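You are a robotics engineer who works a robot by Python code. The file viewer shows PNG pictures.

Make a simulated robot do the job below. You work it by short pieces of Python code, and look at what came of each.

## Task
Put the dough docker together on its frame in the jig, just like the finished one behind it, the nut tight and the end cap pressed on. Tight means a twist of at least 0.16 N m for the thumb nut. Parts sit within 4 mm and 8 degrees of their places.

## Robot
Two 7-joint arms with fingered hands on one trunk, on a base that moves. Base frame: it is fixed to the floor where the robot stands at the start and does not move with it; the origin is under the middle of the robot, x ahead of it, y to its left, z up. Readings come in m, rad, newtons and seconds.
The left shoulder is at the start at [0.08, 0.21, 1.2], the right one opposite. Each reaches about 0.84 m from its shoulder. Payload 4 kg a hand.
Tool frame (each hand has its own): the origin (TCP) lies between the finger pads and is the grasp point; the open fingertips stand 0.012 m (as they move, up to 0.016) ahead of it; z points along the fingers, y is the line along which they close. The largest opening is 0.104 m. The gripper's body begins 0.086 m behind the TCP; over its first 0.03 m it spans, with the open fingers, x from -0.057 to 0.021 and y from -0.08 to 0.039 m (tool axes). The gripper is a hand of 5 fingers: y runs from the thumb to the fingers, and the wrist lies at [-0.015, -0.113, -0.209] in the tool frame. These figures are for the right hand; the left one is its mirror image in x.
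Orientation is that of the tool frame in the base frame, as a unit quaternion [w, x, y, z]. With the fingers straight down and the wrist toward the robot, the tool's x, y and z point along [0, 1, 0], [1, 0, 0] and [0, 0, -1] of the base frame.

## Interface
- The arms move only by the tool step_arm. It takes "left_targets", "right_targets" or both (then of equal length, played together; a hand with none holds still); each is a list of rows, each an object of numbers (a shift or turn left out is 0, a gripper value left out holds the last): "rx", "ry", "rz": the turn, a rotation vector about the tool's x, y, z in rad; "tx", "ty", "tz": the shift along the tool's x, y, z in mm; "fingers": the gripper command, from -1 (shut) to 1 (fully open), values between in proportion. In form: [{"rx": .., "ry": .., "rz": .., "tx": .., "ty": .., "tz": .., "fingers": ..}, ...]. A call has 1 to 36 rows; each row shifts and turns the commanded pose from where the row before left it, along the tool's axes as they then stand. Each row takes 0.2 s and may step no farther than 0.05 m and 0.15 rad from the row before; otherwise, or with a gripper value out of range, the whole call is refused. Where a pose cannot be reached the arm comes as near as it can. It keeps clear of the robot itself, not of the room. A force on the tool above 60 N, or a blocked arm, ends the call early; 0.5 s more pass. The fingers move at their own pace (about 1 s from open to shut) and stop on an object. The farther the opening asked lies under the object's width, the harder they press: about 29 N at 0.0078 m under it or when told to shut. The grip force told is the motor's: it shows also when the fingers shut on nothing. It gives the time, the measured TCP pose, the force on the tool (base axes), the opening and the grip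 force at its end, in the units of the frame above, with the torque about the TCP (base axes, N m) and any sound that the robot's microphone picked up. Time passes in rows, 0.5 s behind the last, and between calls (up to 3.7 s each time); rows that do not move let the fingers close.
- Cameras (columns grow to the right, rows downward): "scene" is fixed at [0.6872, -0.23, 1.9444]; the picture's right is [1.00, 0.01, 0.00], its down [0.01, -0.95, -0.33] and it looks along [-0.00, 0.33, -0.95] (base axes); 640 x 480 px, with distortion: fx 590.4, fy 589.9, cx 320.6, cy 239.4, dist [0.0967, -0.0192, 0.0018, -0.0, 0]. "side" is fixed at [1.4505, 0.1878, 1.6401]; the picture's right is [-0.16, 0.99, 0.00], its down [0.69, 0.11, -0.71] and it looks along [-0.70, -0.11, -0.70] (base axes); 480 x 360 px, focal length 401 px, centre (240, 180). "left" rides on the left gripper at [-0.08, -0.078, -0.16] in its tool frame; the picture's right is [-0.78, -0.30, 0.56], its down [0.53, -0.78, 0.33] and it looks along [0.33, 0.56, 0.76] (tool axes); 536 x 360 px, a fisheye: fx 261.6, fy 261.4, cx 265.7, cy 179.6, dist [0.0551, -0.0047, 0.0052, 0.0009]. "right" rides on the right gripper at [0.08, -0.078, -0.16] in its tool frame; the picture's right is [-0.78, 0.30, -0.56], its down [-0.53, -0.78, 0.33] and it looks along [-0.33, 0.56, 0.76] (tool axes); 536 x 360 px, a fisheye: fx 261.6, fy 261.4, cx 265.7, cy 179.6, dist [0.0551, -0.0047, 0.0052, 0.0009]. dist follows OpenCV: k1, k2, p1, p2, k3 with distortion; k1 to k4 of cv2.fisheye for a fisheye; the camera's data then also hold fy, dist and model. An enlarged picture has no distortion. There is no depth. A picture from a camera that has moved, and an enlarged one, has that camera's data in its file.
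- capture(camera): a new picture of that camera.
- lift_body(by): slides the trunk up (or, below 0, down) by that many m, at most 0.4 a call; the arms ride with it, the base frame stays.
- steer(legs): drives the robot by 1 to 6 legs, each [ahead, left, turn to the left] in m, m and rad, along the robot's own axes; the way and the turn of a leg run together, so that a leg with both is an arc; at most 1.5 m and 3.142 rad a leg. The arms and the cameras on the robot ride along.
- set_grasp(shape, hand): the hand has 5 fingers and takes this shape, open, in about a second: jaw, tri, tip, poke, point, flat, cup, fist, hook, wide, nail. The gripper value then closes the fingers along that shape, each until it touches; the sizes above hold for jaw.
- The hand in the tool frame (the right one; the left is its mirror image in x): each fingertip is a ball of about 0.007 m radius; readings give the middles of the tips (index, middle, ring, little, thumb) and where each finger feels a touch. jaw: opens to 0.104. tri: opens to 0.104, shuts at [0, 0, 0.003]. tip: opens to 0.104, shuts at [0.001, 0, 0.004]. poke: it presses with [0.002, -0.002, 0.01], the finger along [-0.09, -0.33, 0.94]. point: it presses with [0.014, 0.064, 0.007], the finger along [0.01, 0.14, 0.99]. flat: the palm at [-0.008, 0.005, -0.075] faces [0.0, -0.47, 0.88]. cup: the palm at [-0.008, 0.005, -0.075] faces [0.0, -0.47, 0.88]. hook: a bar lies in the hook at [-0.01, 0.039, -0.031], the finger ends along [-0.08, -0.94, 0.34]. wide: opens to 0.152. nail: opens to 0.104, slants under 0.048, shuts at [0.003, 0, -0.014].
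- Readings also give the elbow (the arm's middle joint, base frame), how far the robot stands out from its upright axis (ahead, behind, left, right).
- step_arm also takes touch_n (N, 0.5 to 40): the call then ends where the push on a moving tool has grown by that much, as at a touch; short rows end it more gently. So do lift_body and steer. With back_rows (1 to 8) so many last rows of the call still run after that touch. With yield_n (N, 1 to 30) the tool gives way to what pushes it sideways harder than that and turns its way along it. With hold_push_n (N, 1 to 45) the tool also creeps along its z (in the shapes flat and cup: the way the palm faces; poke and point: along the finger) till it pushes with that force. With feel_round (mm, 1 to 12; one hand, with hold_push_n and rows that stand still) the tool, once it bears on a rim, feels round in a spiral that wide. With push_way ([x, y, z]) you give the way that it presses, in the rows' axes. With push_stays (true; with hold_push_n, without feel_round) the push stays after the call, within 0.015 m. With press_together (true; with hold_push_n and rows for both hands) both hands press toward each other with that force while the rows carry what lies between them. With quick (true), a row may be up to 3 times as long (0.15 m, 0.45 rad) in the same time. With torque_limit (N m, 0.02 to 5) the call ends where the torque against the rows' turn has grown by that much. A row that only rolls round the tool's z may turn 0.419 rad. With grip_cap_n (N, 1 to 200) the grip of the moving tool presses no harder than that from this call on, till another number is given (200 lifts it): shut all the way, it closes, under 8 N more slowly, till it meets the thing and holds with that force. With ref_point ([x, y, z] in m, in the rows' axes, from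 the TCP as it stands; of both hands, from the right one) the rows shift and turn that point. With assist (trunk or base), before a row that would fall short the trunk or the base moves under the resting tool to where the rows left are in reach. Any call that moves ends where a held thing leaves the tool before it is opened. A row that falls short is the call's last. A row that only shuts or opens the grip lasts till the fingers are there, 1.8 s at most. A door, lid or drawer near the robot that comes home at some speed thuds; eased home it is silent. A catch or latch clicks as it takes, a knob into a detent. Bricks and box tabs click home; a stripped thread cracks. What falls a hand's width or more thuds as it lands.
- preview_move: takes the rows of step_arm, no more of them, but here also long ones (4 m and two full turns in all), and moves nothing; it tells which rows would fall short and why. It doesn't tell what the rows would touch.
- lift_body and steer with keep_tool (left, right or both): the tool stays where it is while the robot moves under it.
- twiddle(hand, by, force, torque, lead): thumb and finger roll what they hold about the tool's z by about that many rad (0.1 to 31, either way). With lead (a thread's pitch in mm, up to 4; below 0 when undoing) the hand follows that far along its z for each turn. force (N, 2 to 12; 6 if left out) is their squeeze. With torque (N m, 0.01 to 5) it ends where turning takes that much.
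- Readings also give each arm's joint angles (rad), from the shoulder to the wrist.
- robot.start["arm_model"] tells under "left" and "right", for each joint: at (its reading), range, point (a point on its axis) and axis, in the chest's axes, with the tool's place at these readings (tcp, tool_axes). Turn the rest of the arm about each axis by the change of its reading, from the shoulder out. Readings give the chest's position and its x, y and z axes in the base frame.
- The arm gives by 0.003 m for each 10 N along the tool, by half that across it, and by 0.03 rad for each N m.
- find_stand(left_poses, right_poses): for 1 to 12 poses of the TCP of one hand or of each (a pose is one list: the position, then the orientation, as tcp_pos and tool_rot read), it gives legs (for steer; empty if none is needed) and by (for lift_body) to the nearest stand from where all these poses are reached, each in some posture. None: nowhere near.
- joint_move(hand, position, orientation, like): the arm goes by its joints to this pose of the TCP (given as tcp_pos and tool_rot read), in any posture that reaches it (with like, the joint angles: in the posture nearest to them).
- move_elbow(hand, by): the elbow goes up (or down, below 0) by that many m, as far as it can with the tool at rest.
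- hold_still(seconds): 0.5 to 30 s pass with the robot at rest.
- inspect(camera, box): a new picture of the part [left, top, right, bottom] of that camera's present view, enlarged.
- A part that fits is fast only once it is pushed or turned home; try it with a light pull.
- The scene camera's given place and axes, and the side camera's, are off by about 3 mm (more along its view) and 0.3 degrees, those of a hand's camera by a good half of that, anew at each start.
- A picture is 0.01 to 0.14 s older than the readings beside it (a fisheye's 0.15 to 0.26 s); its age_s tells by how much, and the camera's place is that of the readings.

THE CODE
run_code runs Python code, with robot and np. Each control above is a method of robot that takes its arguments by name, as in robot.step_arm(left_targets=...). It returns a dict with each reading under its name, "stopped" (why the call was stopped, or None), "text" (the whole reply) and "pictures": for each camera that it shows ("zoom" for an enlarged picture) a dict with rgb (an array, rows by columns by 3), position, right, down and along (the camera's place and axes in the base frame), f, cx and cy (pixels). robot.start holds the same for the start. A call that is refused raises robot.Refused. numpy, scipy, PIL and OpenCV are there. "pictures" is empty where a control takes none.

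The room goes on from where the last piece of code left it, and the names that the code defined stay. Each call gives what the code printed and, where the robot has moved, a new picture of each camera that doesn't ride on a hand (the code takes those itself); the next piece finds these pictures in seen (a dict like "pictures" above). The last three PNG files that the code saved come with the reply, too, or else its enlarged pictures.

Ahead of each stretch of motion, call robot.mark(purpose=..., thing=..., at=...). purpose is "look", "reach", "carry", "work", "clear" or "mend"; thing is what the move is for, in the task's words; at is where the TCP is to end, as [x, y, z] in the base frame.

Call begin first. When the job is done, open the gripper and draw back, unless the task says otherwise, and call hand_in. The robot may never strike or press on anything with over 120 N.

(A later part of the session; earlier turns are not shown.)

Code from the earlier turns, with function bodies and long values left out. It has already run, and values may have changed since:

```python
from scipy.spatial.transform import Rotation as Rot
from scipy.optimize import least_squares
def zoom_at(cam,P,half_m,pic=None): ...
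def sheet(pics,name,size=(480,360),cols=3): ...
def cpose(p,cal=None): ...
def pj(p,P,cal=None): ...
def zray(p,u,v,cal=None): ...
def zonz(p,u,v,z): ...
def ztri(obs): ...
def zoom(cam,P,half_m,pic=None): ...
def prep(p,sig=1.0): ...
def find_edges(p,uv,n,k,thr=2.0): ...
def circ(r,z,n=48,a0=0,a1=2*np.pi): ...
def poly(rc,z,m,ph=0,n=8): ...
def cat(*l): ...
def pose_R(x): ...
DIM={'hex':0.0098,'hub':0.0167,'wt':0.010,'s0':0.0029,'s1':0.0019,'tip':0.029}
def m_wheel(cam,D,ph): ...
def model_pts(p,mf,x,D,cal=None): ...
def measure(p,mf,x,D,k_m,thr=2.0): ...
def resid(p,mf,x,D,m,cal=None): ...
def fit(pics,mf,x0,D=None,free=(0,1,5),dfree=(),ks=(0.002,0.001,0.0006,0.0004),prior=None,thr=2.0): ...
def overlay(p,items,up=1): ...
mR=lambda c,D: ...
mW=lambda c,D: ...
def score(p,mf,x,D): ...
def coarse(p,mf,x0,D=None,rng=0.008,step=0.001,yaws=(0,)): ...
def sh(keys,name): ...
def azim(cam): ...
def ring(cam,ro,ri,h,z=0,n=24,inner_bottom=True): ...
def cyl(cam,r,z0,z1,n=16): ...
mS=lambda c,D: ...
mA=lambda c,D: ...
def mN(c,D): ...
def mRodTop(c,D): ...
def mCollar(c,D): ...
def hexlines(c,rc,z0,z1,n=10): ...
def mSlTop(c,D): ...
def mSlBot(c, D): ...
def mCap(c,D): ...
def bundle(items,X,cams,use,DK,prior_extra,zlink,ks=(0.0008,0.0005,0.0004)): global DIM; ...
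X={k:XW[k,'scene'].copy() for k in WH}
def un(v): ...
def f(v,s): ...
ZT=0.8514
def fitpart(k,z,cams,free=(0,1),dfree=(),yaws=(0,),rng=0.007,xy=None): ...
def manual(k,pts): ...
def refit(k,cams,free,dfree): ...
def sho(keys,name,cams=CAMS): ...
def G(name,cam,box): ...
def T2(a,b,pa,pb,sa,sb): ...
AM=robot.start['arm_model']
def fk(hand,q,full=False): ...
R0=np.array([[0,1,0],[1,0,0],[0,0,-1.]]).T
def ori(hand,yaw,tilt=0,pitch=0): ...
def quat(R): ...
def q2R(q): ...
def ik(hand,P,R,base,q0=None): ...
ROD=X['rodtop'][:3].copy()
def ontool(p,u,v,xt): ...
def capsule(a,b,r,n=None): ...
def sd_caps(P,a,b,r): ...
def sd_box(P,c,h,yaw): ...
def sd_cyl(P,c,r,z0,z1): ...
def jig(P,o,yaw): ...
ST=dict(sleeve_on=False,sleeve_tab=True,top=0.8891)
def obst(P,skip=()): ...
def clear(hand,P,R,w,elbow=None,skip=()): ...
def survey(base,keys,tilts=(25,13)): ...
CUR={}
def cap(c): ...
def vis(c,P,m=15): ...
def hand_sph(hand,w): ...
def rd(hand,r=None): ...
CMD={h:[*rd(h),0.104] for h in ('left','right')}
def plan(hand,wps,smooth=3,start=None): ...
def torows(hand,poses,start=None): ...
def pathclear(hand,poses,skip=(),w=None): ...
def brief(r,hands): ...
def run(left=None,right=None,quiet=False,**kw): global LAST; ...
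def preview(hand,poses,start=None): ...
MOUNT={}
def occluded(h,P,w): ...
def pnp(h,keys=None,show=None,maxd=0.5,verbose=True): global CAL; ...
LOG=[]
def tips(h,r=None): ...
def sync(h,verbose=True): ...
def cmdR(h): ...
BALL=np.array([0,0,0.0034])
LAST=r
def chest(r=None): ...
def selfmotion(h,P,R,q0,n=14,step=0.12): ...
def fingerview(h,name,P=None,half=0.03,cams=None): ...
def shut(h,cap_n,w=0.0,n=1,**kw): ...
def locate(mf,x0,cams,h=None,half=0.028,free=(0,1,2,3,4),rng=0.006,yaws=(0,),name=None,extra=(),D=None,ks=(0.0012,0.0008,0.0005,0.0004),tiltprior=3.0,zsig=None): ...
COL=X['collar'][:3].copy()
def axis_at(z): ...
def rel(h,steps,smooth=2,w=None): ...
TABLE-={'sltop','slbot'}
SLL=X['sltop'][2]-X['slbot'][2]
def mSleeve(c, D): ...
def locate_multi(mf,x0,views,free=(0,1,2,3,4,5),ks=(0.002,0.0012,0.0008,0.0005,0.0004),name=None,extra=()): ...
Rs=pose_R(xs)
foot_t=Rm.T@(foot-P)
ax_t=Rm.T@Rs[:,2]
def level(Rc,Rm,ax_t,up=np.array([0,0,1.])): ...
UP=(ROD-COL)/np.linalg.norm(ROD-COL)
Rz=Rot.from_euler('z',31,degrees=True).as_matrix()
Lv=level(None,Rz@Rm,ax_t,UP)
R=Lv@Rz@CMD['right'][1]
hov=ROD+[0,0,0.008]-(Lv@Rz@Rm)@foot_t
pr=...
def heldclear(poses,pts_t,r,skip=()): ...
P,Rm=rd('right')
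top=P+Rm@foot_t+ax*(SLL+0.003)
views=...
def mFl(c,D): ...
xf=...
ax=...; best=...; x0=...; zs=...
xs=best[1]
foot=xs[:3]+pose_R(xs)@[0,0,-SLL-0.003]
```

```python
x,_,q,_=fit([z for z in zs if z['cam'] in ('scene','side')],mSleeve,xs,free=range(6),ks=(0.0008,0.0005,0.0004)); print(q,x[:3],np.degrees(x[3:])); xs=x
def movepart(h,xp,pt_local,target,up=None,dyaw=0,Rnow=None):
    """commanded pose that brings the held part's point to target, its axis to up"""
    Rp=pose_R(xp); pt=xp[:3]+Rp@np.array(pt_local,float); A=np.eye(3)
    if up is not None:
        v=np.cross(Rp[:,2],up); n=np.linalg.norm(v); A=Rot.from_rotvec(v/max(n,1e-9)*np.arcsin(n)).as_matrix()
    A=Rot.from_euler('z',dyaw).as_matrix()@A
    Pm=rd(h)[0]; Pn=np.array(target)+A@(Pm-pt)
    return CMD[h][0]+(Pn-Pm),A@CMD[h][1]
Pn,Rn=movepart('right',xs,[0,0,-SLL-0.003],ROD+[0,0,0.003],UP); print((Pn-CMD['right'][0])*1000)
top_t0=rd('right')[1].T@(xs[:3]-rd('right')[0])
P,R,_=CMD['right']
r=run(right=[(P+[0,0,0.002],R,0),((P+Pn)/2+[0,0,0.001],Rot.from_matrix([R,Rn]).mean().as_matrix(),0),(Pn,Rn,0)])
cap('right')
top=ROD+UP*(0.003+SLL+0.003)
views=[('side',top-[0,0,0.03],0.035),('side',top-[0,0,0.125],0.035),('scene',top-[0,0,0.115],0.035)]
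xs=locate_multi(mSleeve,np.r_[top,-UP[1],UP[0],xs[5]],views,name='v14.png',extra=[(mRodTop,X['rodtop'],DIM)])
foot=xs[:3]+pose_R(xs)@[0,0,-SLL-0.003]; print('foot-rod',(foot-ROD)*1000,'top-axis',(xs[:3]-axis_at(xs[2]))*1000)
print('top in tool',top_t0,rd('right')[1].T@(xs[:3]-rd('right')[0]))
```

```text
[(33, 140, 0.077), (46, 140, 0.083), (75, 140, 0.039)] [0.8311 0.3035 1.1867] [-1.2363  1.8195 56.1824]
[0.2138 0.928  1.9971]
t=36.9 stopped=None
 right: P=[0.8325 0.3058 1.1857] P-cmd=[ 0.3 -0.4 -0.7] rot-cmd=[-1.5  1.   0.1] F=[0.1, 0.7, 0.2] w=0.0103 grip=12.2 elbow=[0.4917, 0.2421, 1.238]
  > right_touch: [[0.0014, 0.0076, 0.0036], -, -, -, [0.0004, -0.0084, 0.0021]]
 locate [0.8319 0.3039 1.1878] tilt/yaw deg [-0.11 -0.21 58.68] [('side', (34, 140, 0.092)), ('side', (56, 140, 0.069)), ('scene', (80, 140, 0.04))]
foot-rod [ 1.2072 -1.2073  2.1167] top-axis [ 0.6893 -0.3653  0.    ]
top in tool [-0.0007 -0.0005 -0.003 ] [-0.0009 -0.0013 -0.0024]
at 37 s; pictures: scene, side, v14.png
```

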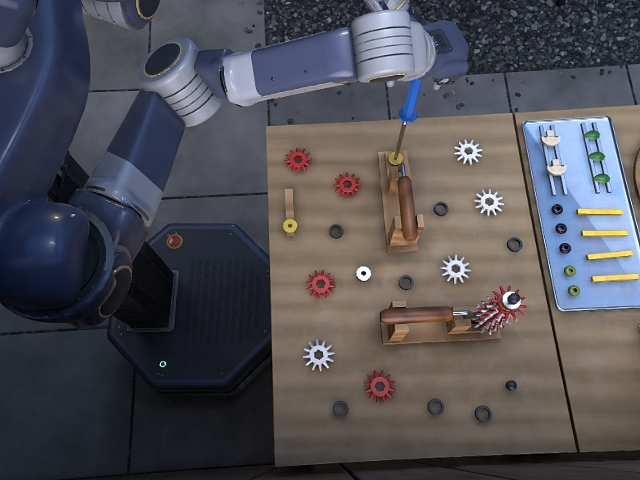

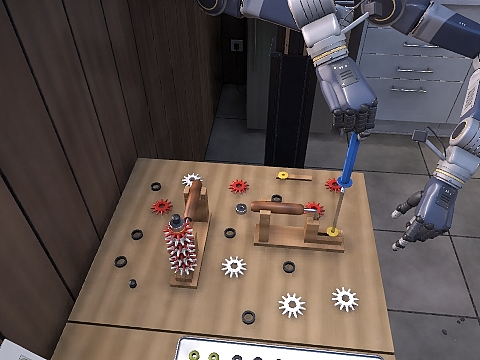

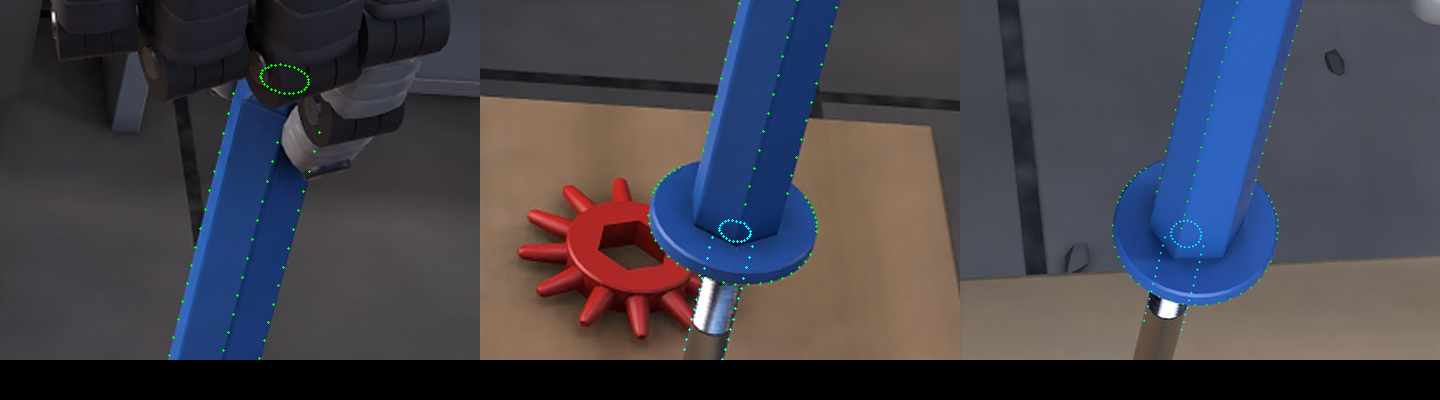

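```python
d=ROD-foot
pr=rel('right',[([d[0],d[1],0.0],0.002),([d[0],d[1],-0.006],0.003),([d[0],d[1],-0.020],0.005)],smooth=1)
robot.mark(purpose='carry',thing='sleeve',at=[0.8315,0.305,1.022])
r=run(right=pr,touch_n=3)
top=xs[:3]+[d[0],d[1],rd('right')[0][2]-1.1857]
views=[('side',top-[0,0,0.03],0.035),('side',top-[0,0,0.125],0.035),('scene',top-[0,0,0.115],0.035)]
xs=locate_multi(mSleeve,np.r_[top,-UP[1],UP[0],xs[5]],views,name='v15.png')
foot=xs[:3]+pose_R(xs)@[0,0,-SLL-0.003]; print('foot-rod',(foot-ROD)*1000,'top-axis',(xs[:3]-axis_at(xs[2]))*1000)
print('top in tool',rd('right')[1].T@(xs[:3]-rd('right')[0]))
```

```text
t=38.5 stopped=None
 right: P=[0.8304 0.3067 1.1656] P-cmd=[-0.5 -0.7 -0.8] rot-cmd=[-1.5  1.   0.1] F=[-0.8, 0.4, -0.8] w=0.0103 grip=11.7 elbow=[0.4867, 0.2407, 1.2249]
  > right_touch: [[0.0006, 0.0075, 0.0045], -, -, -, [0.0001, -0.0079, 0.0029]]
 locate [0.8303 0.3057 1.1682] tilt/yaw deg [-0.25 -0.26 59.22] [('side', (34, 140, 0.085)), ('side', (54, 140, 0.064)), ('scene', (76, 140, 0.035))]
foot-rod [ -0.3212   0.2036 -17.4434] top-axis [-0.9489  1.279   0.    ]
top in tool [-0.0003 -0.0005 -0.0028]
at 39 s; pictures: scene, side, v15.png
```

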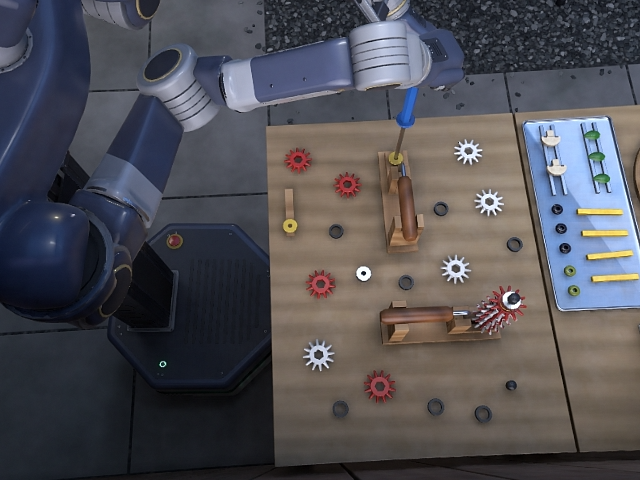

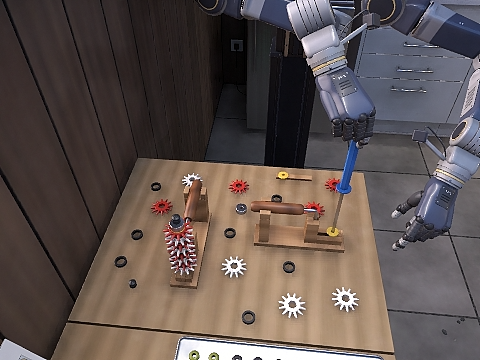

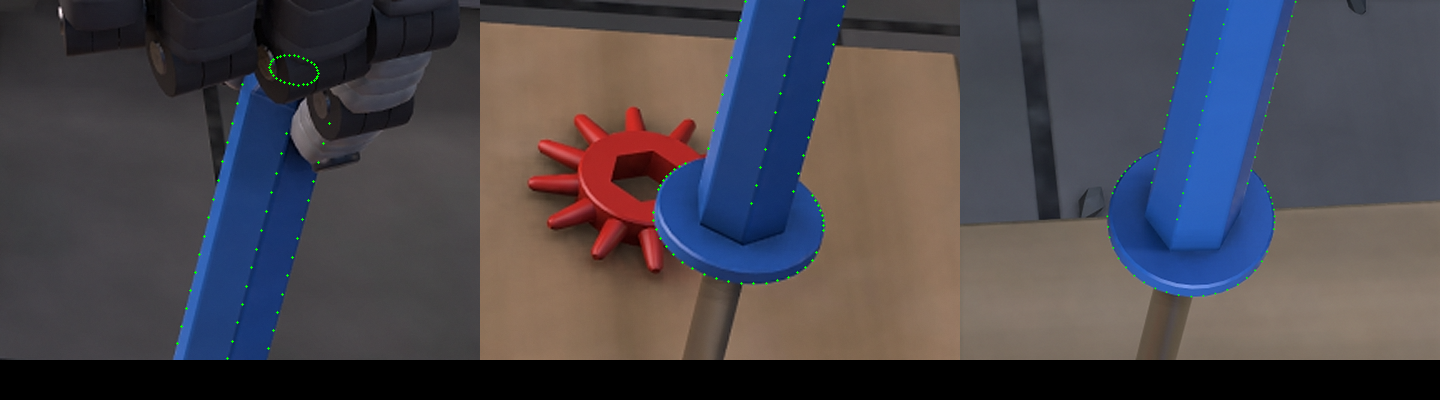

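```python
SLTOP=COL[2]+0.003+SLL+0.003
d=axis_at(SLTOP+0.002)-xs[:3]
pr=rel('right',[(d*np.array([1,1,0.5]),0.018),(d*np.array([1,1,0.93]),0.018),(d,0.006)],smooth=3)
print(len(pr),preview('right',pr)[:50])
r=run(right=pr)
top=axis_at(SLTOP+0.002)
views=[('side',top-[0,0,0.03],0.035),('side',top-[0,0,0.115],0.035),('scene',top-[0,0,0.115],0.035)]
xs=locate_multi(mSleeve,np.r_[top,-UP[1],UP[0],xs[5]],views,name='v16.png'); print((xs[:3]-axis_at(SLTOP))*1000)
ST.update(sleeve_on=True,top=0.89)
for h,yaws in (('right',(-60,-45,-30,0,30,45,60,75)),('left',(-45,-30,0,30,45))):
  for w,nm in ((0.04,'spacer'),(0.072,'wheel')):
    for t in (13,25,30):
        o=[]
        for yw in yaws:
            z=1.03
            while z>0.897 and clear(h,np.r_[ROD[:2],z-0.002]-ori(h,yw,t)@BALL,ori(h,yw,t),w,None,('stack',))[0]>0.002: z-=0.002
            o.append(f'{yw}:{round((z-COL[2])*1000)}')
        print(h,nm,t,*o)
```

```text
11 every row is in reach
right fingertips at the last
t=41.0 stopped=None
 right: P=[0.8313 0.3062 1.0241] P-cmd=[-0.6 -0.6 -0.5] rot-cmd=[-1.5  1.   0.1] F=[0.2, 0.2, 0.1] w=0.0103 grip=11.9 elbow=[0.4599, 0.2229, 1.1494]
  > right_touch: [[0.0008, 0.0073, 0.0035], -, -, -, [0.0007, -0.0071, 0.0027]]
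 locate [0.8313 0.3049 1.0267] tilt/yaw deg [ 0.1   0.24 57.44] [('side', (35, 140, 0.094)), ('side', (64, 140, 0.08)), ('scene', (60, 140, 0.052))]
[ 0.0757 -0.0751  2.218 ]
right spacer 13 -60:121 -45:121 -30:121 0:121 30:121 45:121 60:121 75:121
right spacer 25 -60:59 -45:61 -30:71 0:71 30:29 45:45 60:53 75:63
right spacer 30 -60:61 -45:63 -30:77 0:77 30:33 45:49 60:57 75:65
right wheel 13 -60:121 -45:121 -30:121 0:121 30:121 45:121 60:121 75:121
right wheel 25 -60:59 -45:61 -30:71 0:71 30:29 45:41 60:57 75:81
right wheel 30 -60:61 -45:63 -30:77 0:77 30:33 45:47 60:57 75:81
left spacer 13 -45:121 -30:121 0:121 30:121 45:121
left spacer 25 -45:7 -30:7 0:7 30:7 45:7
left spacer 30 -45:7 -30:7 0:7 30:7 45:7
left wheel 13 -45:121 -30:121 0:121 30:121 45:121
left wheel 25 -45:7 -30:7 0:7 30:7 45:7
left wheel 30 -45:7 -30:7 0:7 30:7 45:7
at 41 s; pictures: scene, side, v16.png
```

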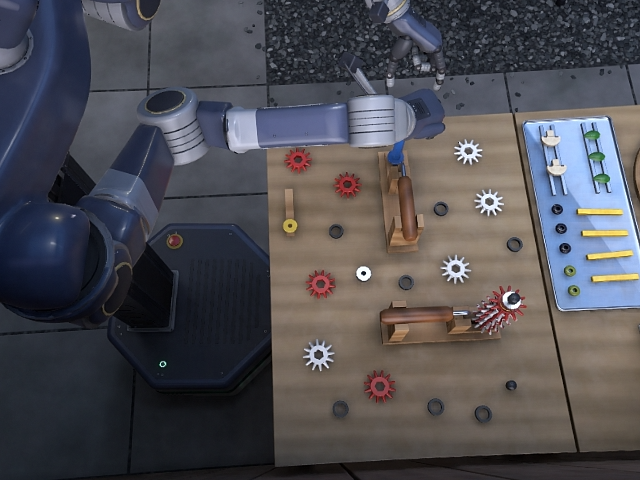

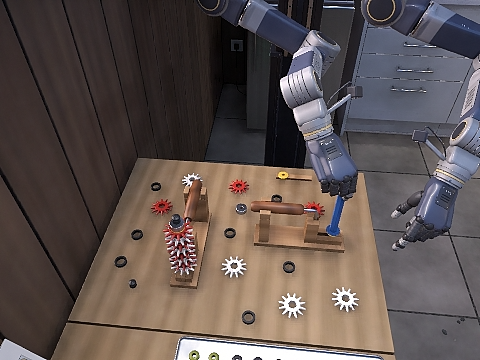

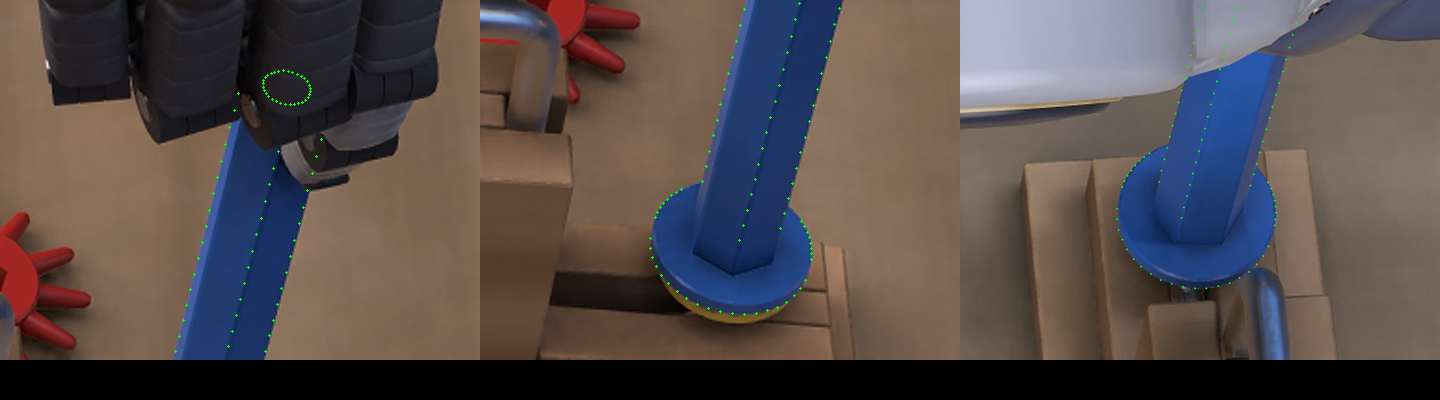

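```python
def jac(h,q):
    m=AM[h]; T=np.eye(4); ax=[];pts=[]
    for i in range(7):
        a=np.array(m['axis'][i]);a/=np.linalg.norm(a);p=np.array(m['point'][i])
        pts.append(T[:3,:3]@p+T[:3,3]); ax.append(T[:3,:3]@a)
        R=Rot.from_rotvec(a*(q[i]-m['at'][i])).as_matrix(); A=np.eye(4);A[:3,:3]=R;A[:3,3]=p-R@p; T=T@A
    P=T[:3,:3]@np.array(m['tcp'])+T[:3,3]; R=T[:3,:3]@np.array(m['tool_axes']).T; ax=np.array(ax);pts=np.array(pts)
    return P,R,np.vstack([np.cross(ax,P-pts).T,ax.T]),pts
def simarm(h,poses,q0=None,Wt=np.ones(7)):
    c,A=chest(); q=np.array(LAST[h+'_joint angles'] if q0 is None else q0,float); rg=np.array(AM[h]['range']); out=[]
    for P,R,*_ in poses:
        Pc=A.T@(P-c); Rc=A.T@R
        for it in range(8):
            p,r,Jm,pts=jac(h,q); e=np.r_[Pc-p,Rot.from_matrix(Rc@r.T).as_rotvec()]*(0.4 if it<4 else 1)
            Jw=Jm*Wt; q=np.clip(q+Wt*(Jw.T@np.linalg.solve(Jw@Jw.T+1e-5*np.eye(6),e)),rg[:,0],rg[:,1])
        p,r,Jm,pts=jac(h,q); out.append((q.copy(),A@pts[3]+c,np.linalg.norm(p-Pc)))
    return out
for h in ('right','left'):
    L=[l for l in LOG if l['h']==h]
    if h=='right': L=[dict(rd=(np.array([0.8073,0.1167,1.2771]),R0),q=[-0.892,1.48,0.529,1.587,-1.061,-2.012,-0.3])]+L+[dict(rd=rd(h),q=LAST[h+'_joint angles'])]
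    else: L=[dict(rd=(np.array([0.7466,0.4444,1.3022]),R0),q=[1.0,1.676,-0.614,1.778,1.4,-2.012,0.649])]+L
    for a,b in zip(L[:-1],L[1:]):
        ps=plan(h,[(b['rd'][0],b['rd'][1],0,0.02)],start=[*a['rd'],0])
        o=simarm(h,ps,a['q']); print(h,np.round(o[-1][0],2),np.round(b['q'],2))
```

```text
right [-0.26  1.15  1.12  1.19 -0.44 -1.42 -0.64] [-0.33  1.32  1.4   1.2  -0.67 -1.33 -0.8 ]
right [-0.32  1.25  1.44  1.16 -0.63 -1.25 -0.82] [-0.33  1.25  1.43  1.18 -0.61 -1.26 -0.82]
right [-1.18  1.55  1.11  1.31 -0.92 -1.53 -0.43] [-1.17  1.51  1.06  1.33 -0.87 -1.57 -0.42]
right [-1.26  1.18  1.27  1.4  -0.61 -1.28 -0.51] [-1.26  1.18  1.27  1.42 -0.6  -1.29 -0.52]
left [ 1.67  0.75 -2.57  2.26 -0.14 -0.97  1.42] [ 1.46  0.85 -2.56  2.26 -0.19 -1.    1.64]
left [ 1.3   1.05 -2.48  2.09  0.01 -0.59  1.52] [ 1.32  1.05 -2.49  2.1   0.02 -0.59  1.5 ]
left [ 0.59  2.16 -2.55  1.79  0.94  0.22  1.96] [ 1.04  1.44 -1.54  1.79  1.39 -0.86  0.73]
left [ 1.2   1.21 -1.64  1.46  1.54 -0.76  0.2 ] [ 1.21  1.27 -1.71  1.48  1.6  -0.7   0.21]
at 41 s; pictures: none, as the robot has not moved
```

```python
def armclear(h,poses,w=None,skip=(),q0=None):
    o=simarm(h,poses,q0); c,A=chest(); sh=c+A@np.array(AM[h]['point'][1]); res=[]
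    for i,((P,R,ww),(q,el,e)) in enumerate(zip(poses,o)):
        wr=R@[0.015 if h=='left' else -0.015,-0.1135,-0.2093]+P
        F=np.vstack([capsule(wr,el,0.05),capsule(el,sh,0.06)]); d={k:(v-F[:,3]).min() for k,v in obst(F[:,:3],skip).items()}
        d['table']=(sd_box(F[:,:3],[1.1,0.09,0.80],[0.5,0.33,0.05],3.4)-F[:,3]).min()
        k=min(d,key=d.get); res.append((round(float(d[k])*1000),k,i))
    return min(res),'err',round(max(a[2] for a in o)*1000,1),'elbow',np.round(o[-1][1],2),'q',np.round(o[-1][0],2)
def gp(h,k,yaw,tilt,z=0.8615): R=ori(h,yaw,tilt); return np.r_[X[k][:2],z]-R@BALL,R
Rr=ori('right',35,25); rodhi=[ROD+[0,0,0.015],Rr,0.04]
q_rod=simarm('right',plan('right',[(rodhi[0],Rr,0.04,0.02)]))[-1][0]
ST['top']=0.95
for k,opts in [('S2',[(40,25),(50,25),(55,22),(60,20)]),('W2',[(-20,25),(0,25),(10,25)]),('S4',[(-30,25),(-15,25)]),('R2',[(0,25),(20,25)]),('S5',[(-45,25),(-60,25),(-35,20)]),('W4',[(0,25),(-20,25)]),('S6',[(-45,25),(-60,25),(-35,20)]),('R4',[(-25,25),(-40,25)]),('S7',[(-10,5),(-65,13),(-75,22)]),('W3',[(-20,13),(10,5),(20,0)]),('S3',[(0,0),(-10,0),(10,0),(0,-5),(-80,25),(-70,25),(-90,20)]),('cap',[(10,0),(0,6),(-10,10)])]:
    for yw,t in opts:
        P,R=gp('right',k,yw,t); w=0.072 if k[0] in 'WR' else 0.04
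        ps=plan('right',[(np.r_[P[:2],1.09],R,w,0.04),(P,R,w,0.04)],start=rodhi,smooth=1)
        print(k,yw,t,pathclear('right',[p for p in ps if p[0][2]<1.0])[:2],*armclear('right',ps,q0=q_rod))
```

```text
S2 40 25 (np.float64(21.3), 'jig') (31, 'model', 8) err 0.0 elbow [0.62 0.11 1.13] q [-0.52  1.1   1.42  0.6  -0.36 -1.17 -0.94]
S2 50 25 (np.float64(18.2), 'model') (13, 'model', 8) err 0.0 elbow [0.64 0.07 1.14] q [-0.36  1.14  1.36  0.33 -0.41 -1.18 -1.01]
S2 55 22 (np.float64(22.6), 'model') (18, 'model', 8) err 0.0 elbow [0.65 0.07 1.15] q [-0.34  1.16  1.32  0.26 -0.43 -1.18 -1.06]
S2 60 20 (np.float64(24.8), 'model') (20, 'model', 9) err 0.0 elbow [0.66 0.05 1.15] q [-0.28  1.18  1.28  0.14 -0.45 -1.16 -1.09]
W2 -20 25 (np.float64(19.6), 'jig') (28, 'jig', 14) err 0.0 elbow [0.58 0.14 1.12] q [-0.69  1.07  1.25  0.54 -1.05 -0.53  0.66]
W2 0 25 (np.float64(34.8), 'jig') (36, 'jig', 11) err 0.0 elbow [0.61 0.11 1.13] q [-0.54  1.11  1.33  0.43 -0.65 -0.6  -0.08]
W2 10 25 (np.float64(48.7), 'jig') (45, 'jig', 10) err 0.0 elbow [0.64 0.08 1.14] q [-0.4   1.15  1.32  0.25 -0.59 -0.64 -0.29]
S4 -30 25 (np.float64(45.7), 'jig') (38, 'jig', 15) err 0.0 elbow [0.62 0.1  1.12] q [-0.5   1.09  1.2   0.44 -1.16 -0.52  0.84]
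S4 -15 25 (np.float64(20.4), 'model') (24, 'model', 13) err 0.0 elbow [0.63 0.08 1.13] q [-0.41  1.12  1.29  0.39 -0.82 -0.53  0.21]
R2 0 25 (np.float64(14.6), 'jig') (148, 'table', 11) err 0.0 elbow [0.32 0.16 1.06] q [-1.82  0.8   1.79  1.65 -0.33 -0.82 -0.02]
R2 20 25 (np.float64(16.2), 'jig') (121, 'jig', 8) err 0.0 elbow [0.37 0.19 1.08] q [-1.58  0.86  1.79  1.6  -0.12 -1.09 -0.59]
S5 -45 25 (np.float64(9.6), 'wall') (59, 'wall', 13) err 0.0 elbow [0.57 0.13 1.1 ] q [-0.72  0.94  2.21  1.95  0.06 -1.19 -0.86]
S5 -60 25 (np.float64(21.5), 'wall') (98, 'wall', 15) err 0.0 elbow [0.51 0.17 1.09] q [-1.02  0.88  2.25  1.98  0.   -0.9  -0.4 ]
S5 -35 20 (np.float64(8.4), 'wall') (45, 'wall', 12) err 0.0 elbow [0.58 0.12 1.1 ] q [-0.66  0.93  2.13  1.92 -0.03 -1.28 -0.99]
W4 0 25 (np.float64(46.6), 'wall') (42, 'wall', 10) err 18.3 elbow [0.65 0.08 1.17] q [-0.41  1.19  2.29  1.92 -0.37 -1.67 -1.77]
W4 -20 25 (np.float64(75.1), 'mjig') (88, 'wall', 10) err 5.1 elbow [0.56 0.16 1.12] q [-0.82  1.    2.37  2.04  0.08 -1.49 -1.26]
S6 -45 25 (np.float64(5.0), 'wall') (54, 'wall', 13) err 0.0 elbow [0.59 0.1  1.09] q [-0.57  0.92  1.72  1.46 -0.29 -0.88 -0.36]
S6 -60 25 (np.float64(16.9), 'wall') (70, 'mjig', 20) err 0.0 elbow [0.56 0.12 1.09] q [-0.69  0.9   1.71  1.47 -0.53 -0.71  0.12]
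S6 -35 20 (np.float64(3.7), 'wall') (41, 'wall', 12) err 0.0 elbow [0.6  0.09 1.09] q [-0.5   0.93  1.66  1.42 -0.32 -0.97 -0.52]
R4 -25 25 (np.float64(34.8), 'wall') (40, 'wall', 11) err 0.0 elbow [0.59 0.11 1.1 ] q [-0.62  0.94  1.97  1.73 -0.08 -1.3  -0.94]
R4 -40 25 (np.float64(40.9), 'wall') (80, 'wall', 12) err 0.0 elbow [0.54 0.15 1.09] q [-0.83  0.89  2.02  1.8  -0.06 -1.06 -0.62]
S7 -10 5 (np.float64(4.6), 'wall') (17, 'wall', 13) err 0.0 elbow [0.64 0.02 1.11] q [-0.19  1.02  1.36  0.94 -0.52 -0.93 -0.73]
S7 -65 13 (np.float64(7.8), 'wall') (51, 'mjig', 21) err 0.0 elbow [0.62 0.07 1.1 ] q [-0.39  0.98  1.31  0.96 -1.22 -0.79  0.81]
S7 -75 22 (np.float64(13.8), 'wall') (40, 'mjig', 23) err 0.0 elbow [0.61 0.08 1.1 ] q [-0.46  0.96  1.4   1.02 -1.27 -0.7   1.04]
W3 -20 13 (np.float64(5.2), 'model') (57, 'jig', 14) err 0.0 elbow [0.53 0.16 1.09] q [-0.91  0.93  1.41  1.17 -0.75 -0.79  0.1 ]
W3 10 5 (np.float64(13.1), 'model') (61, 'mjig', 11) err 0.0 elbow [0.55 0.14 1.09] q [-0.78  0.95  1.36  1.11 -0.5  -0.95 -0.61]
W3 20 0 (np.float64(24.2), 'model') (63, 'mjig', 11) err 0.0 elbow [0.56 0.14 1.09] q [-0.76  0.94  1.32  1.09 -0.46 -0.98 -0.79]
S3 0 0 (np.float64(7.4), 'mjig') (85, 'mjig', 12) err 0.0 elbow [0.45 0.16 1.05] q [-1.19  0.76  1.52  1.55 -0.53 -0.99 -0.4 ]
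S3 -10 0 (np.float64(7.4), 'mjig') (96, 'mjig', 13) err 0.0 elbow [0.45 0.16 1.05] q [-1.23  0.76  1.49  1.53 -0.69 -0.96 -0.11]
S3 10 0 (np.float64(6.4), 'mjig') (74, 'mjig', 11) err 0.0 elbow [0.47 0.16 1.06] q [-1.13  0.78  1.53  1.55 -0.39 -1.05 -0.67]
S3 0 -5 (np.float64(16.2), 'mjig') (95, 'mjig', 12) err 0.0 elbow [0.45 0.15 1.05] q [-1.22  0.73  1.46  1.53 -0.63 -0.97 -0.3 ]
S3 -80 25 (np.float64(6.0), 'mjig') (72, 'jig', 23) err 0.0 elbow [0.43 0.18 1.07] q [-1.35  0.84  1.53  1.35 -1.51 -1.01  1.75]
S3 -70 25 (np.float64(-4.1), 'mjig') (84, 'jig', 22) err 0.0 elbow [0.41 0.18 1.07] q [-1.4   0.83  1.61  1.45 -1.37 -0.87  1.49]
S3 -90 20 (np.float64(2.0), 'jig') (58, 'jig', 25) err 0.0 elbow [0.46 0.18 1.08] q [-1.21  0.89  1.41  1.19 -1.59 -1.22  1.89]
cap 10 0 (np.float64(15.6), 'model') (41, 'wall', 12) err 0.0 elbow [ 0.66 -0.01  1.13] q [-0.06  1.11  1.24  0.57 -0.55 -0.88 -0.89]
cap 0 6 (np.float64(9.2), 'model') (38, 'wall', 12) err 0.0 elbow [ 0.66 -0.    1.13] q [-0.07  1.11  1.28  0.59 -0.57 -0.86 -0.71]
cap -10 10 (np.float64(4.2), 'model') (45, 'wall', 12) err 0.0 elbow [0.66 0.01 1.13] q [-0.12  1.09  1.32  0.65 -0.6  -0.82 -0.54]
at 41 s; pictures: none, as the robot has not moved
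```

```python
P,R,_=CMD['right']
pr=[(P-[0,0,0.0015],R,0.0),(P-[0,0,0.0015],R,0.036),(P-[0,0,0.0015],R,0.036)]
pr+=plan('right',[(P+[0.004,-0.008,0.05],R,0.04,0.02),(np.array([0.89,0.14,1.13]),None,0.04,0.035),(np.array([0.92,-0.03,1.14]),ori('right',15,22),0.04,0.035)],start=pr[-1])
print(pathclear('right',pr[3:]),armclear('right',pr))
robot.mark(purpose='clear',thing='sleeve',at=[0.92,-0.03,1.14])
r=run(right=pr)
ST['top']=0.895
yw=np.degrees(X['W1'][5])-15
tgt,R=gp('left','W1',yw,25,z=0.8595); CMD['left'][0]=rd('left')[0]
pl=plan('left',[(tgt+[-0.015,0.012,0.05],R,0.072,0.03),(tgt+[0,0,0.02],R,0.072,0.014)])
print(tgt,pathclear('left',pl),armclear('left',pl))
robot.mark(purpose='reach',thing='first white wheel',at=list(map(float,tgt)))
r=run(left=pl)
Rc,C=pnp('left')
views=[(c,axis_at(z),0.035) for c in ('scene','side') for z in (1.02,0.91)]
xs=locate_multi(mSleeve,np.r_[axis_at(SLTOP),-UP[1],UP[0],xs[5]],views,name='v17.png',extra=[(mRodTop,X['rodtop'],DIM)])
```

```text
(np.float64(4.3), 'rod', 0, 15) ((56, 'wall', 17), 'err', np.float64(0.0), 'elbow', array([0.67, 0.09, 1.25]), 'q', array([-0.38,  1.51,  1.27,  1.29, -0.67, -1.79, -0.82]))
t=46.2 stopped=None
 right: P=[ 0.9195 -0.0312  1.1387] P-cmd=[-0.5 -1.2 -1.3] rot-cmd=[0.3 3.2 4.6] F=[-0.3, 0.5, -0.4] w=0.0372 grip=0.0 elbow=[0.6676, 0.0828, 1.247]
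[0.9836 0.3386 0.8626] (np.float64(49.6), 'rod', 9, 10) ((103, 'rod', 9), 'err', np.float64(0.0), 'elbow', array([0.61, 0.55, 1.14]), 'q', array([ 0.6 ,  1.14, -1.57,  0.82,  1.69, -0.6 ,  0.02]))
t=48.6 stopped=None
 left: P=[0.9837 0.3392 0.881 ] P-cmd=[ 0.1  0.6 -1.6] rot-cmd=[-0.3  1.9  5.3] F=[-0.6, -0.1, 0.6] w=0.072 grip=0.1 elbow=[0.6068, 0.5491, 1.1449]
 pnp left [ 1.11 -0.04  1.31  0.78  0.48  0.23] sd [0.53 0.54 0.24 0.11 0.14 0.12] {'W1': 0.03, 'S2': 0.04, 'W2': 0.06, 'S4': 0.08, 'W3': 0.08}
 locate [0.8308 0.3043 1.0252] tilt/yaw deg [ 0.41  0.05 57.61] [('scene', (62, 140, 0.074)), ('scene', (77, 140, 0.081)), ('side', (31, 140, 0.106)), ('side', (63, 140, 0.089))]
at 49 s; pictures: scene, side, v17.png
```

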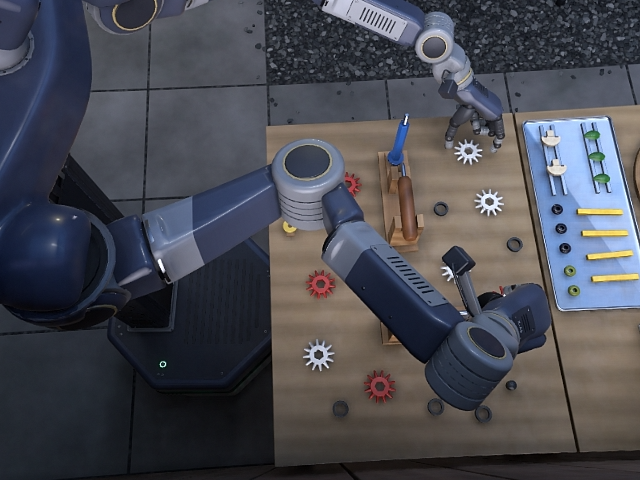

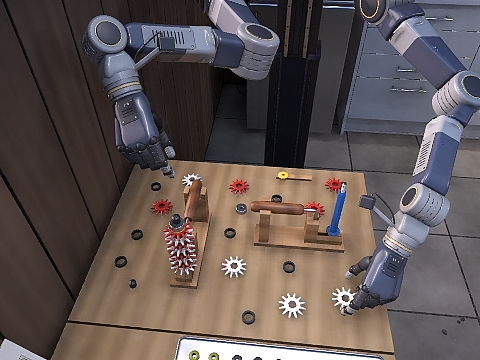

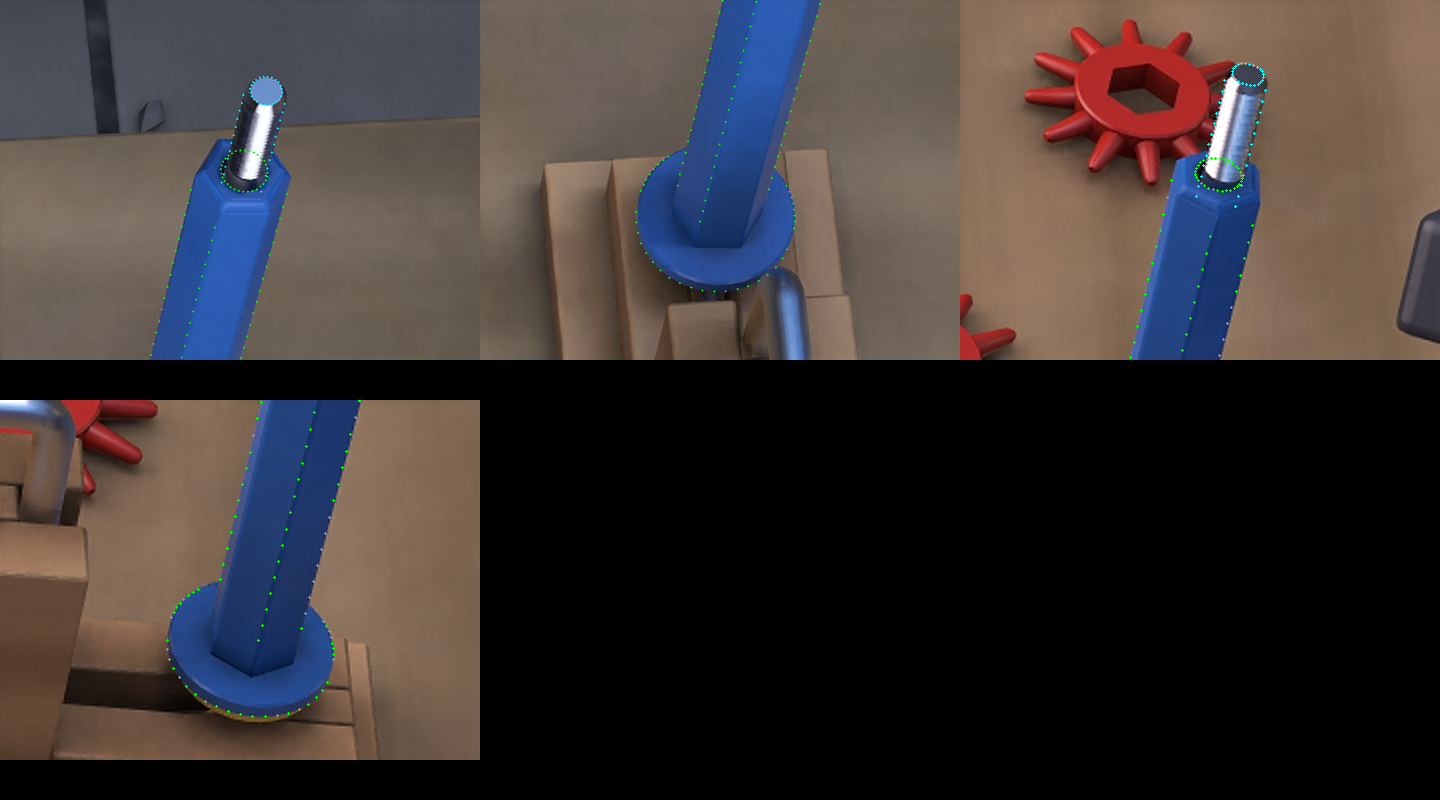

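```python
SLV=xs.copy()
def handeye(h,verbose=False):
    L=[l for l in LOG if l['h']==h and l['sd'][:3].max()<1.2]; p0=np.array([-0.08 if h=='left' else 0.08,-0.078,-0.16]); Rm0=MOUNT[h][1]
    def f(v):
        r=[v[:3]/1.7,v[3:6]/4,v[6:9]/2,v[9:12]/3]
        for l in L:
            P,R=l['rd']; A=Rot.from_rotvec(v[9:12]*1e-3).as_matrix(); R=A@R; P=ROD+A@(P-ROD)+v[6:9]*1e-3
            Rt=l['Rc'].T@Rot.from_rotvec(v[3:6]*1e-3).as_matrix()@Rm0; Pt=l['C']-Rt@(p0+v[:3]*1e-3)
            r+=[(Pt-P)*1000/0.4,Rot.from_matrix(Rt@R.T).as_rotvec()*1000/1.5]
        return np.concatenate(r)
    o=least_squares(f,np.zeros(12)); v=o.x
    HE[h]=(p0+v[:3]*1e-3,Rot.from_rotvec(v[3:6]*1e-3).as_matrix()@Rm0,v[6:9]*1e-3)
    if verbose: print(h,np.round(v,2)); print(np.round(o.fun[12:].reshape(-1,6)*[0.4,0.4,0.4,1.5,1.5,1.5],1))
HE={}
handeye('left',True);handeye('right',True)
def toolvis(h):
    l=[l for l in LOG if l['h']==h][-1]; Rt=l['Rc'].T@HE[h][1]; return l['C']-Rt@HE[h][0],Rt
Pv,Rv=toolvis('left'); print(Pv,rd('left')[0],Rv.T@(X['W1'][:3]-Pv))
print('washer in tool', [ (toolvis.__globals__['HE']['left'][1].T@(l['Rc']@(np.array([0.8342,0.3042,1.0623])-l['C']))+HE['left'][0]) for l in LOG if l['h']=='left' and abs(l['t']-19.5)<0.2])
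```

```text
left [ 0.46  0.53 -0.12  3.33 -3.01  4.86  0.85 -0.86 -0.1   0.63 -1.78 -1.52]
[[ 0.4  0.2 -0.5  1.2 -1.3  1.7]
 [ 0.8  0.3  0.8  0.8 -0.3  1. ]
 [ 0.  -0.3 -1.2 -2.5  2.   0.4]
 [ 0.1  0.3 -0.1 -0.1 -1.2 -0.8]
 [-1.2 -0.5  1.   0.4  1.8 -1.8]]
right [-0.59 -0.49 -0.06  0.5  -1.   -0.38 -0.71 -0.79 -0.09 -0.34  0.29 -1.17]
[[ 0.2  0.1 -0.1  0.3 -0.2 -0.1]
 [-0.2 -0.1  0.1 -0.3  0.1  0. ]]
[0.9837 0.3377 0.8822] [0.9837 0.3392 0.881 ] [ 0.0087 -0.0001  0.0201]
washer in tool [array([0.0002, 0.0003, 0.0036])]
at 49 s; pictures: none, as the robot has not moved
```

```python
Pm=0.5*(Pv+rd('left')[0]); d=tgt-Pm; d[2]=0.8627-rd('left')[0][2]
pl=rel('left',[(d*[1,1,0.7],0.008),(d,0.004)],w=0.070)
r=run(left=pl)
TABLE.discard('W1')
r=shut('left',8); print(r['left_fingertips'])
fingerview('left','v18.png',half=0.045)
```

```text
t=50.3 stopped=None
 left: P=[0.9834 0.3403 0.8637] P-cmd=[-0.2  1.6 -0.6] rot-cmd=[-0.3  1.9  5.3] F=[0.7, 0.0, 0.2] w=0.0705 grip=0.0 elbow=[0.6058, 0.5423, 1.1334]
t=52.0 stopped=None
 left: P=[0.9829 0.3392 0.8643] P-cmd=[-0.7  0.5  0. ] rot-cmd=[-0.3  1.9  5.3] F=[0.1, 0.5, 1.5] w=0.0338 grip=0.1 elbow=[0.6029, 0.5418, 1.133]
  > left_touch: [[-0.0011, 0.0255, 0.0117], -, -, -, [0.001, -0.0274, 0.0093]]
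[[0.0005, 0.024, 0.0039], [0.0087, -0.004, -0.0465], [0.0252, -0.0076, -0.0559], [0.0376, -0.0082, -0.0625], [0.0003, -0.0284, 0.0029]]
at 52 s; pictures: scene, side, v18.png
```

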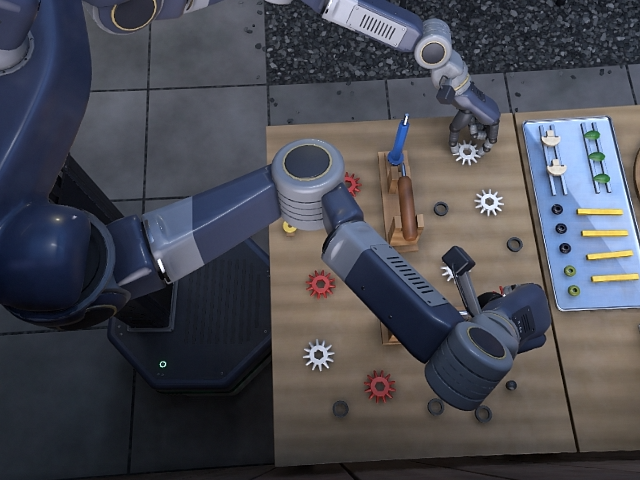

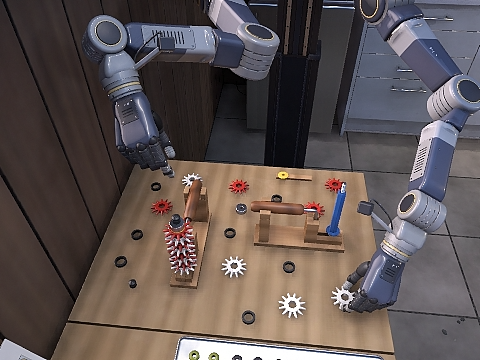

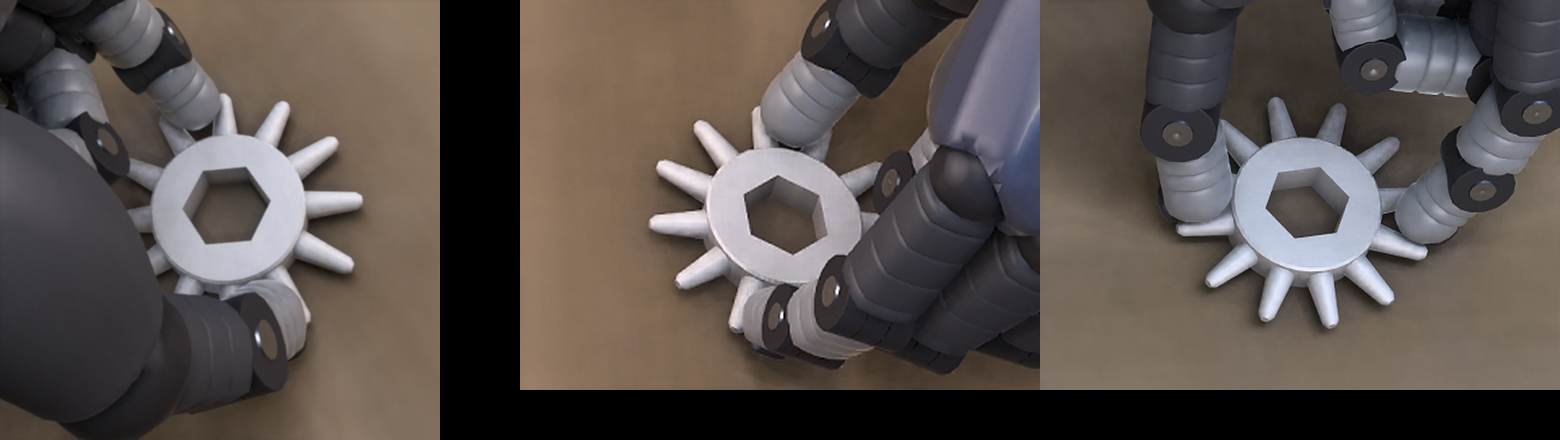

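```python
Rc,C=pnp('left')
xw=locate(mW,X['W1'],['left','scene','side'],free=range(6),half=0.04,yaws=np.radians([-4,-2,0,2,4]))
print((xw-X['W1'])[:3]*1000); Pv,Rv=toolvis('left'); print('wheel top in tool',Rv.T@(xw[:3]-Pv),'tcp vis',Pv)
tp=np.array(LAST['left_fingertips'])[[0,4]]@Rv.T+Pv; print('tips rel. wheel centre, height over table',tp-np.r_[xw[:2],ZT])
tp=tips('left')
sheet([zoom('scene',tp[1],0.017),zoom('scene',tp[0],0.017),zoom('side',tp[1],0.017),zoom('side',tp[0],0.017),zoom('left',tp[0],0.017,CUR['left']),zoom('left',tp[1],0.017,CUR['left'])],'v19.png',size=(520,400),cols=3)
print(LAST['text'])
```

```text
pnp left [ 0.26  0.33  4.28  0.37 -0.08  1.48] sd [0.6  0.55 0.39 0.11 0.17 0.15] {'S2': 0.04, 'W2': 0.07, 'S4': 0.08, 'W3': 0.06}
 locate [0.9807 0.3359 0.8602] tilt/yaw deg [ 0.2 -0.5  8.4] [('left', (68, 144, 0.098)), ('scene', (116, 144, 0.069)), ('side', (89, 144, 0.085))]
[-2.8266 -1.2277 -0.1556]
wheel top in tool [-0.0006 -0.0036  0.0044] tcp vis [0.9845 0.338  0.864 ]
tips rel. wheel centre, height over table [[ 0.0276 -0.0018  0.0088]
 [-0.0245  0.0043  0.0098]]
time: 52.0
left_tcp_pos: [0.9829, 0.3392, 0.8643]
left_tool_rot: [0.144, 0.727, 0.652, -0.162]
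left_ft_force: [0.1, 0.5, 1.5]
left_mean force: [-0.03, -0.04, 0.1]
left_ft_torque: [0.0, 0.02, 0.04]
left_width: 0.0338
left_grip_force: 0.1
left_shape: tip
left_fingertips: [[0.0005, 0.024, 0.0039], [0.0087, -0.004, -0.0465], [0.0252, -0.0076, -0.0559], [0.0376, -0.0082, -0.0625], [0.0003, -0.0284, 0.0029]]
left_touch: [[-0.0011, 0.0255, 0.0117], -, -, -, [0.001, -0.0274, 0.0093]]
left_joint angles: [0.597, 1.096, -1.543, 0.805, 1.66, -0.588, -0.002]
left_elbow: [0.6029, 0.5418, 1.133]
right_tcp_pos: [0.9194, -0.0316, 1.1387]
right_tool_rot: [-0.152, 0.596, 0.78, 0.115]
right_ft_force: [-0.8, 0.4, -0.2]
right_mean force: [0.09, 0.1, -0.13]
right_ft_torque: [0.01, -0.01, 0.0]
right_width: 0.0372
right_grip_force: 0.1
right_shape: tip
right_fingertips: [[-0.0005, 0.027, 0.0034], [-0.0074, -0.004, -0.0472], [-0.0247, -0.0072, -0.0553], [-0.0376, -0.0083, -0.0619], [0.0002, -0.0274, 0.0035]]
right_joint angles: [-0.382, 1.515, 1.276, 1.307, -0.674, -1.805, -0.834]
right_elbow: [0.6679, 0.0852, 1.2483]
left joints allow a turn about the tool's z of: [0.698, 0.0]
trunk travel left (down, up): [-0.645, 0.195]
robot x, y, heading: [0.318, 0.1674, 0.004]
stands out: [0.716, 0.27, 0.447, 0.378]
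chest position: [0.3206, 0.1669, 1.2709]
chest axes: [[1.0, 0.0016, -0.0033], [-0.0016, 1.0, -0.0005], [0.0033, 0.0005, 1.0]]
at 52 s; pictures: v19.png
```

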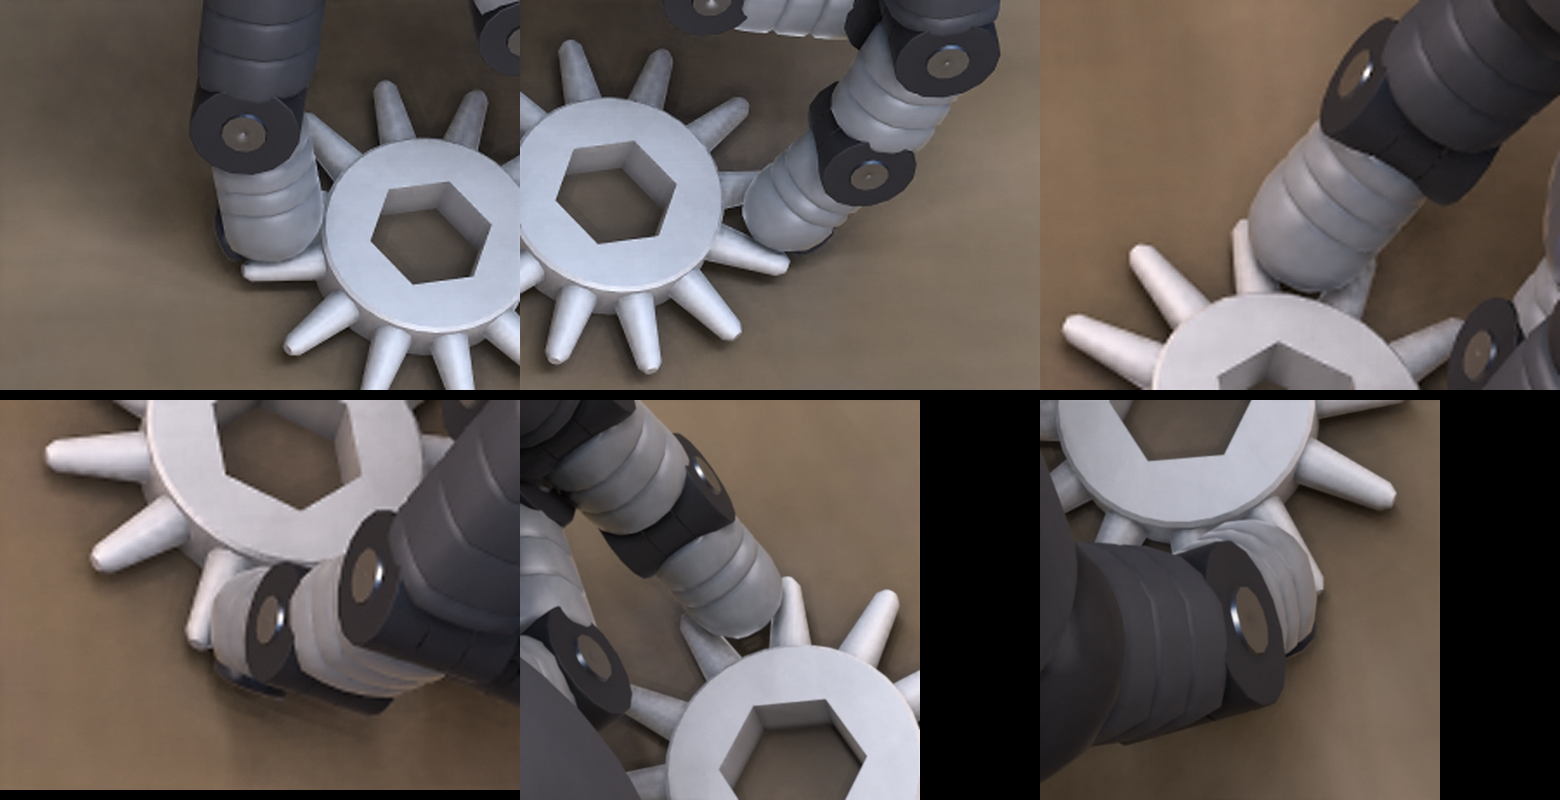

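```python
def fing(r,h): print('  w',r[h+'_width'],'grip',r[h+'_grip_force'],'tips',np.array(r[h+'_fingertips'])[[0,4]].tolist(),'touch',r.get(h+'_touch'),'meanF',r.get(h+'_mean force'),'P',r[h+'_tcp_pos'])
r=robot.hold_still(seconds=0.5); LAST=r; fing(r,'left')
```

```text
w 0.0326 grip 7.9 tips [[-0.0001, 0.0222, 0.0033], [-0.001, -0.0243, 0.0033]] touch [[0.0007, 0.0218, 0.0086], None, None, None, [-0.0027, -0.0279, 0.0108]] meanF [-0.23, -0.03, 1.23] P [0.983, 0.3394, 0.8646]
at 53 s; pictures: scene, side
```

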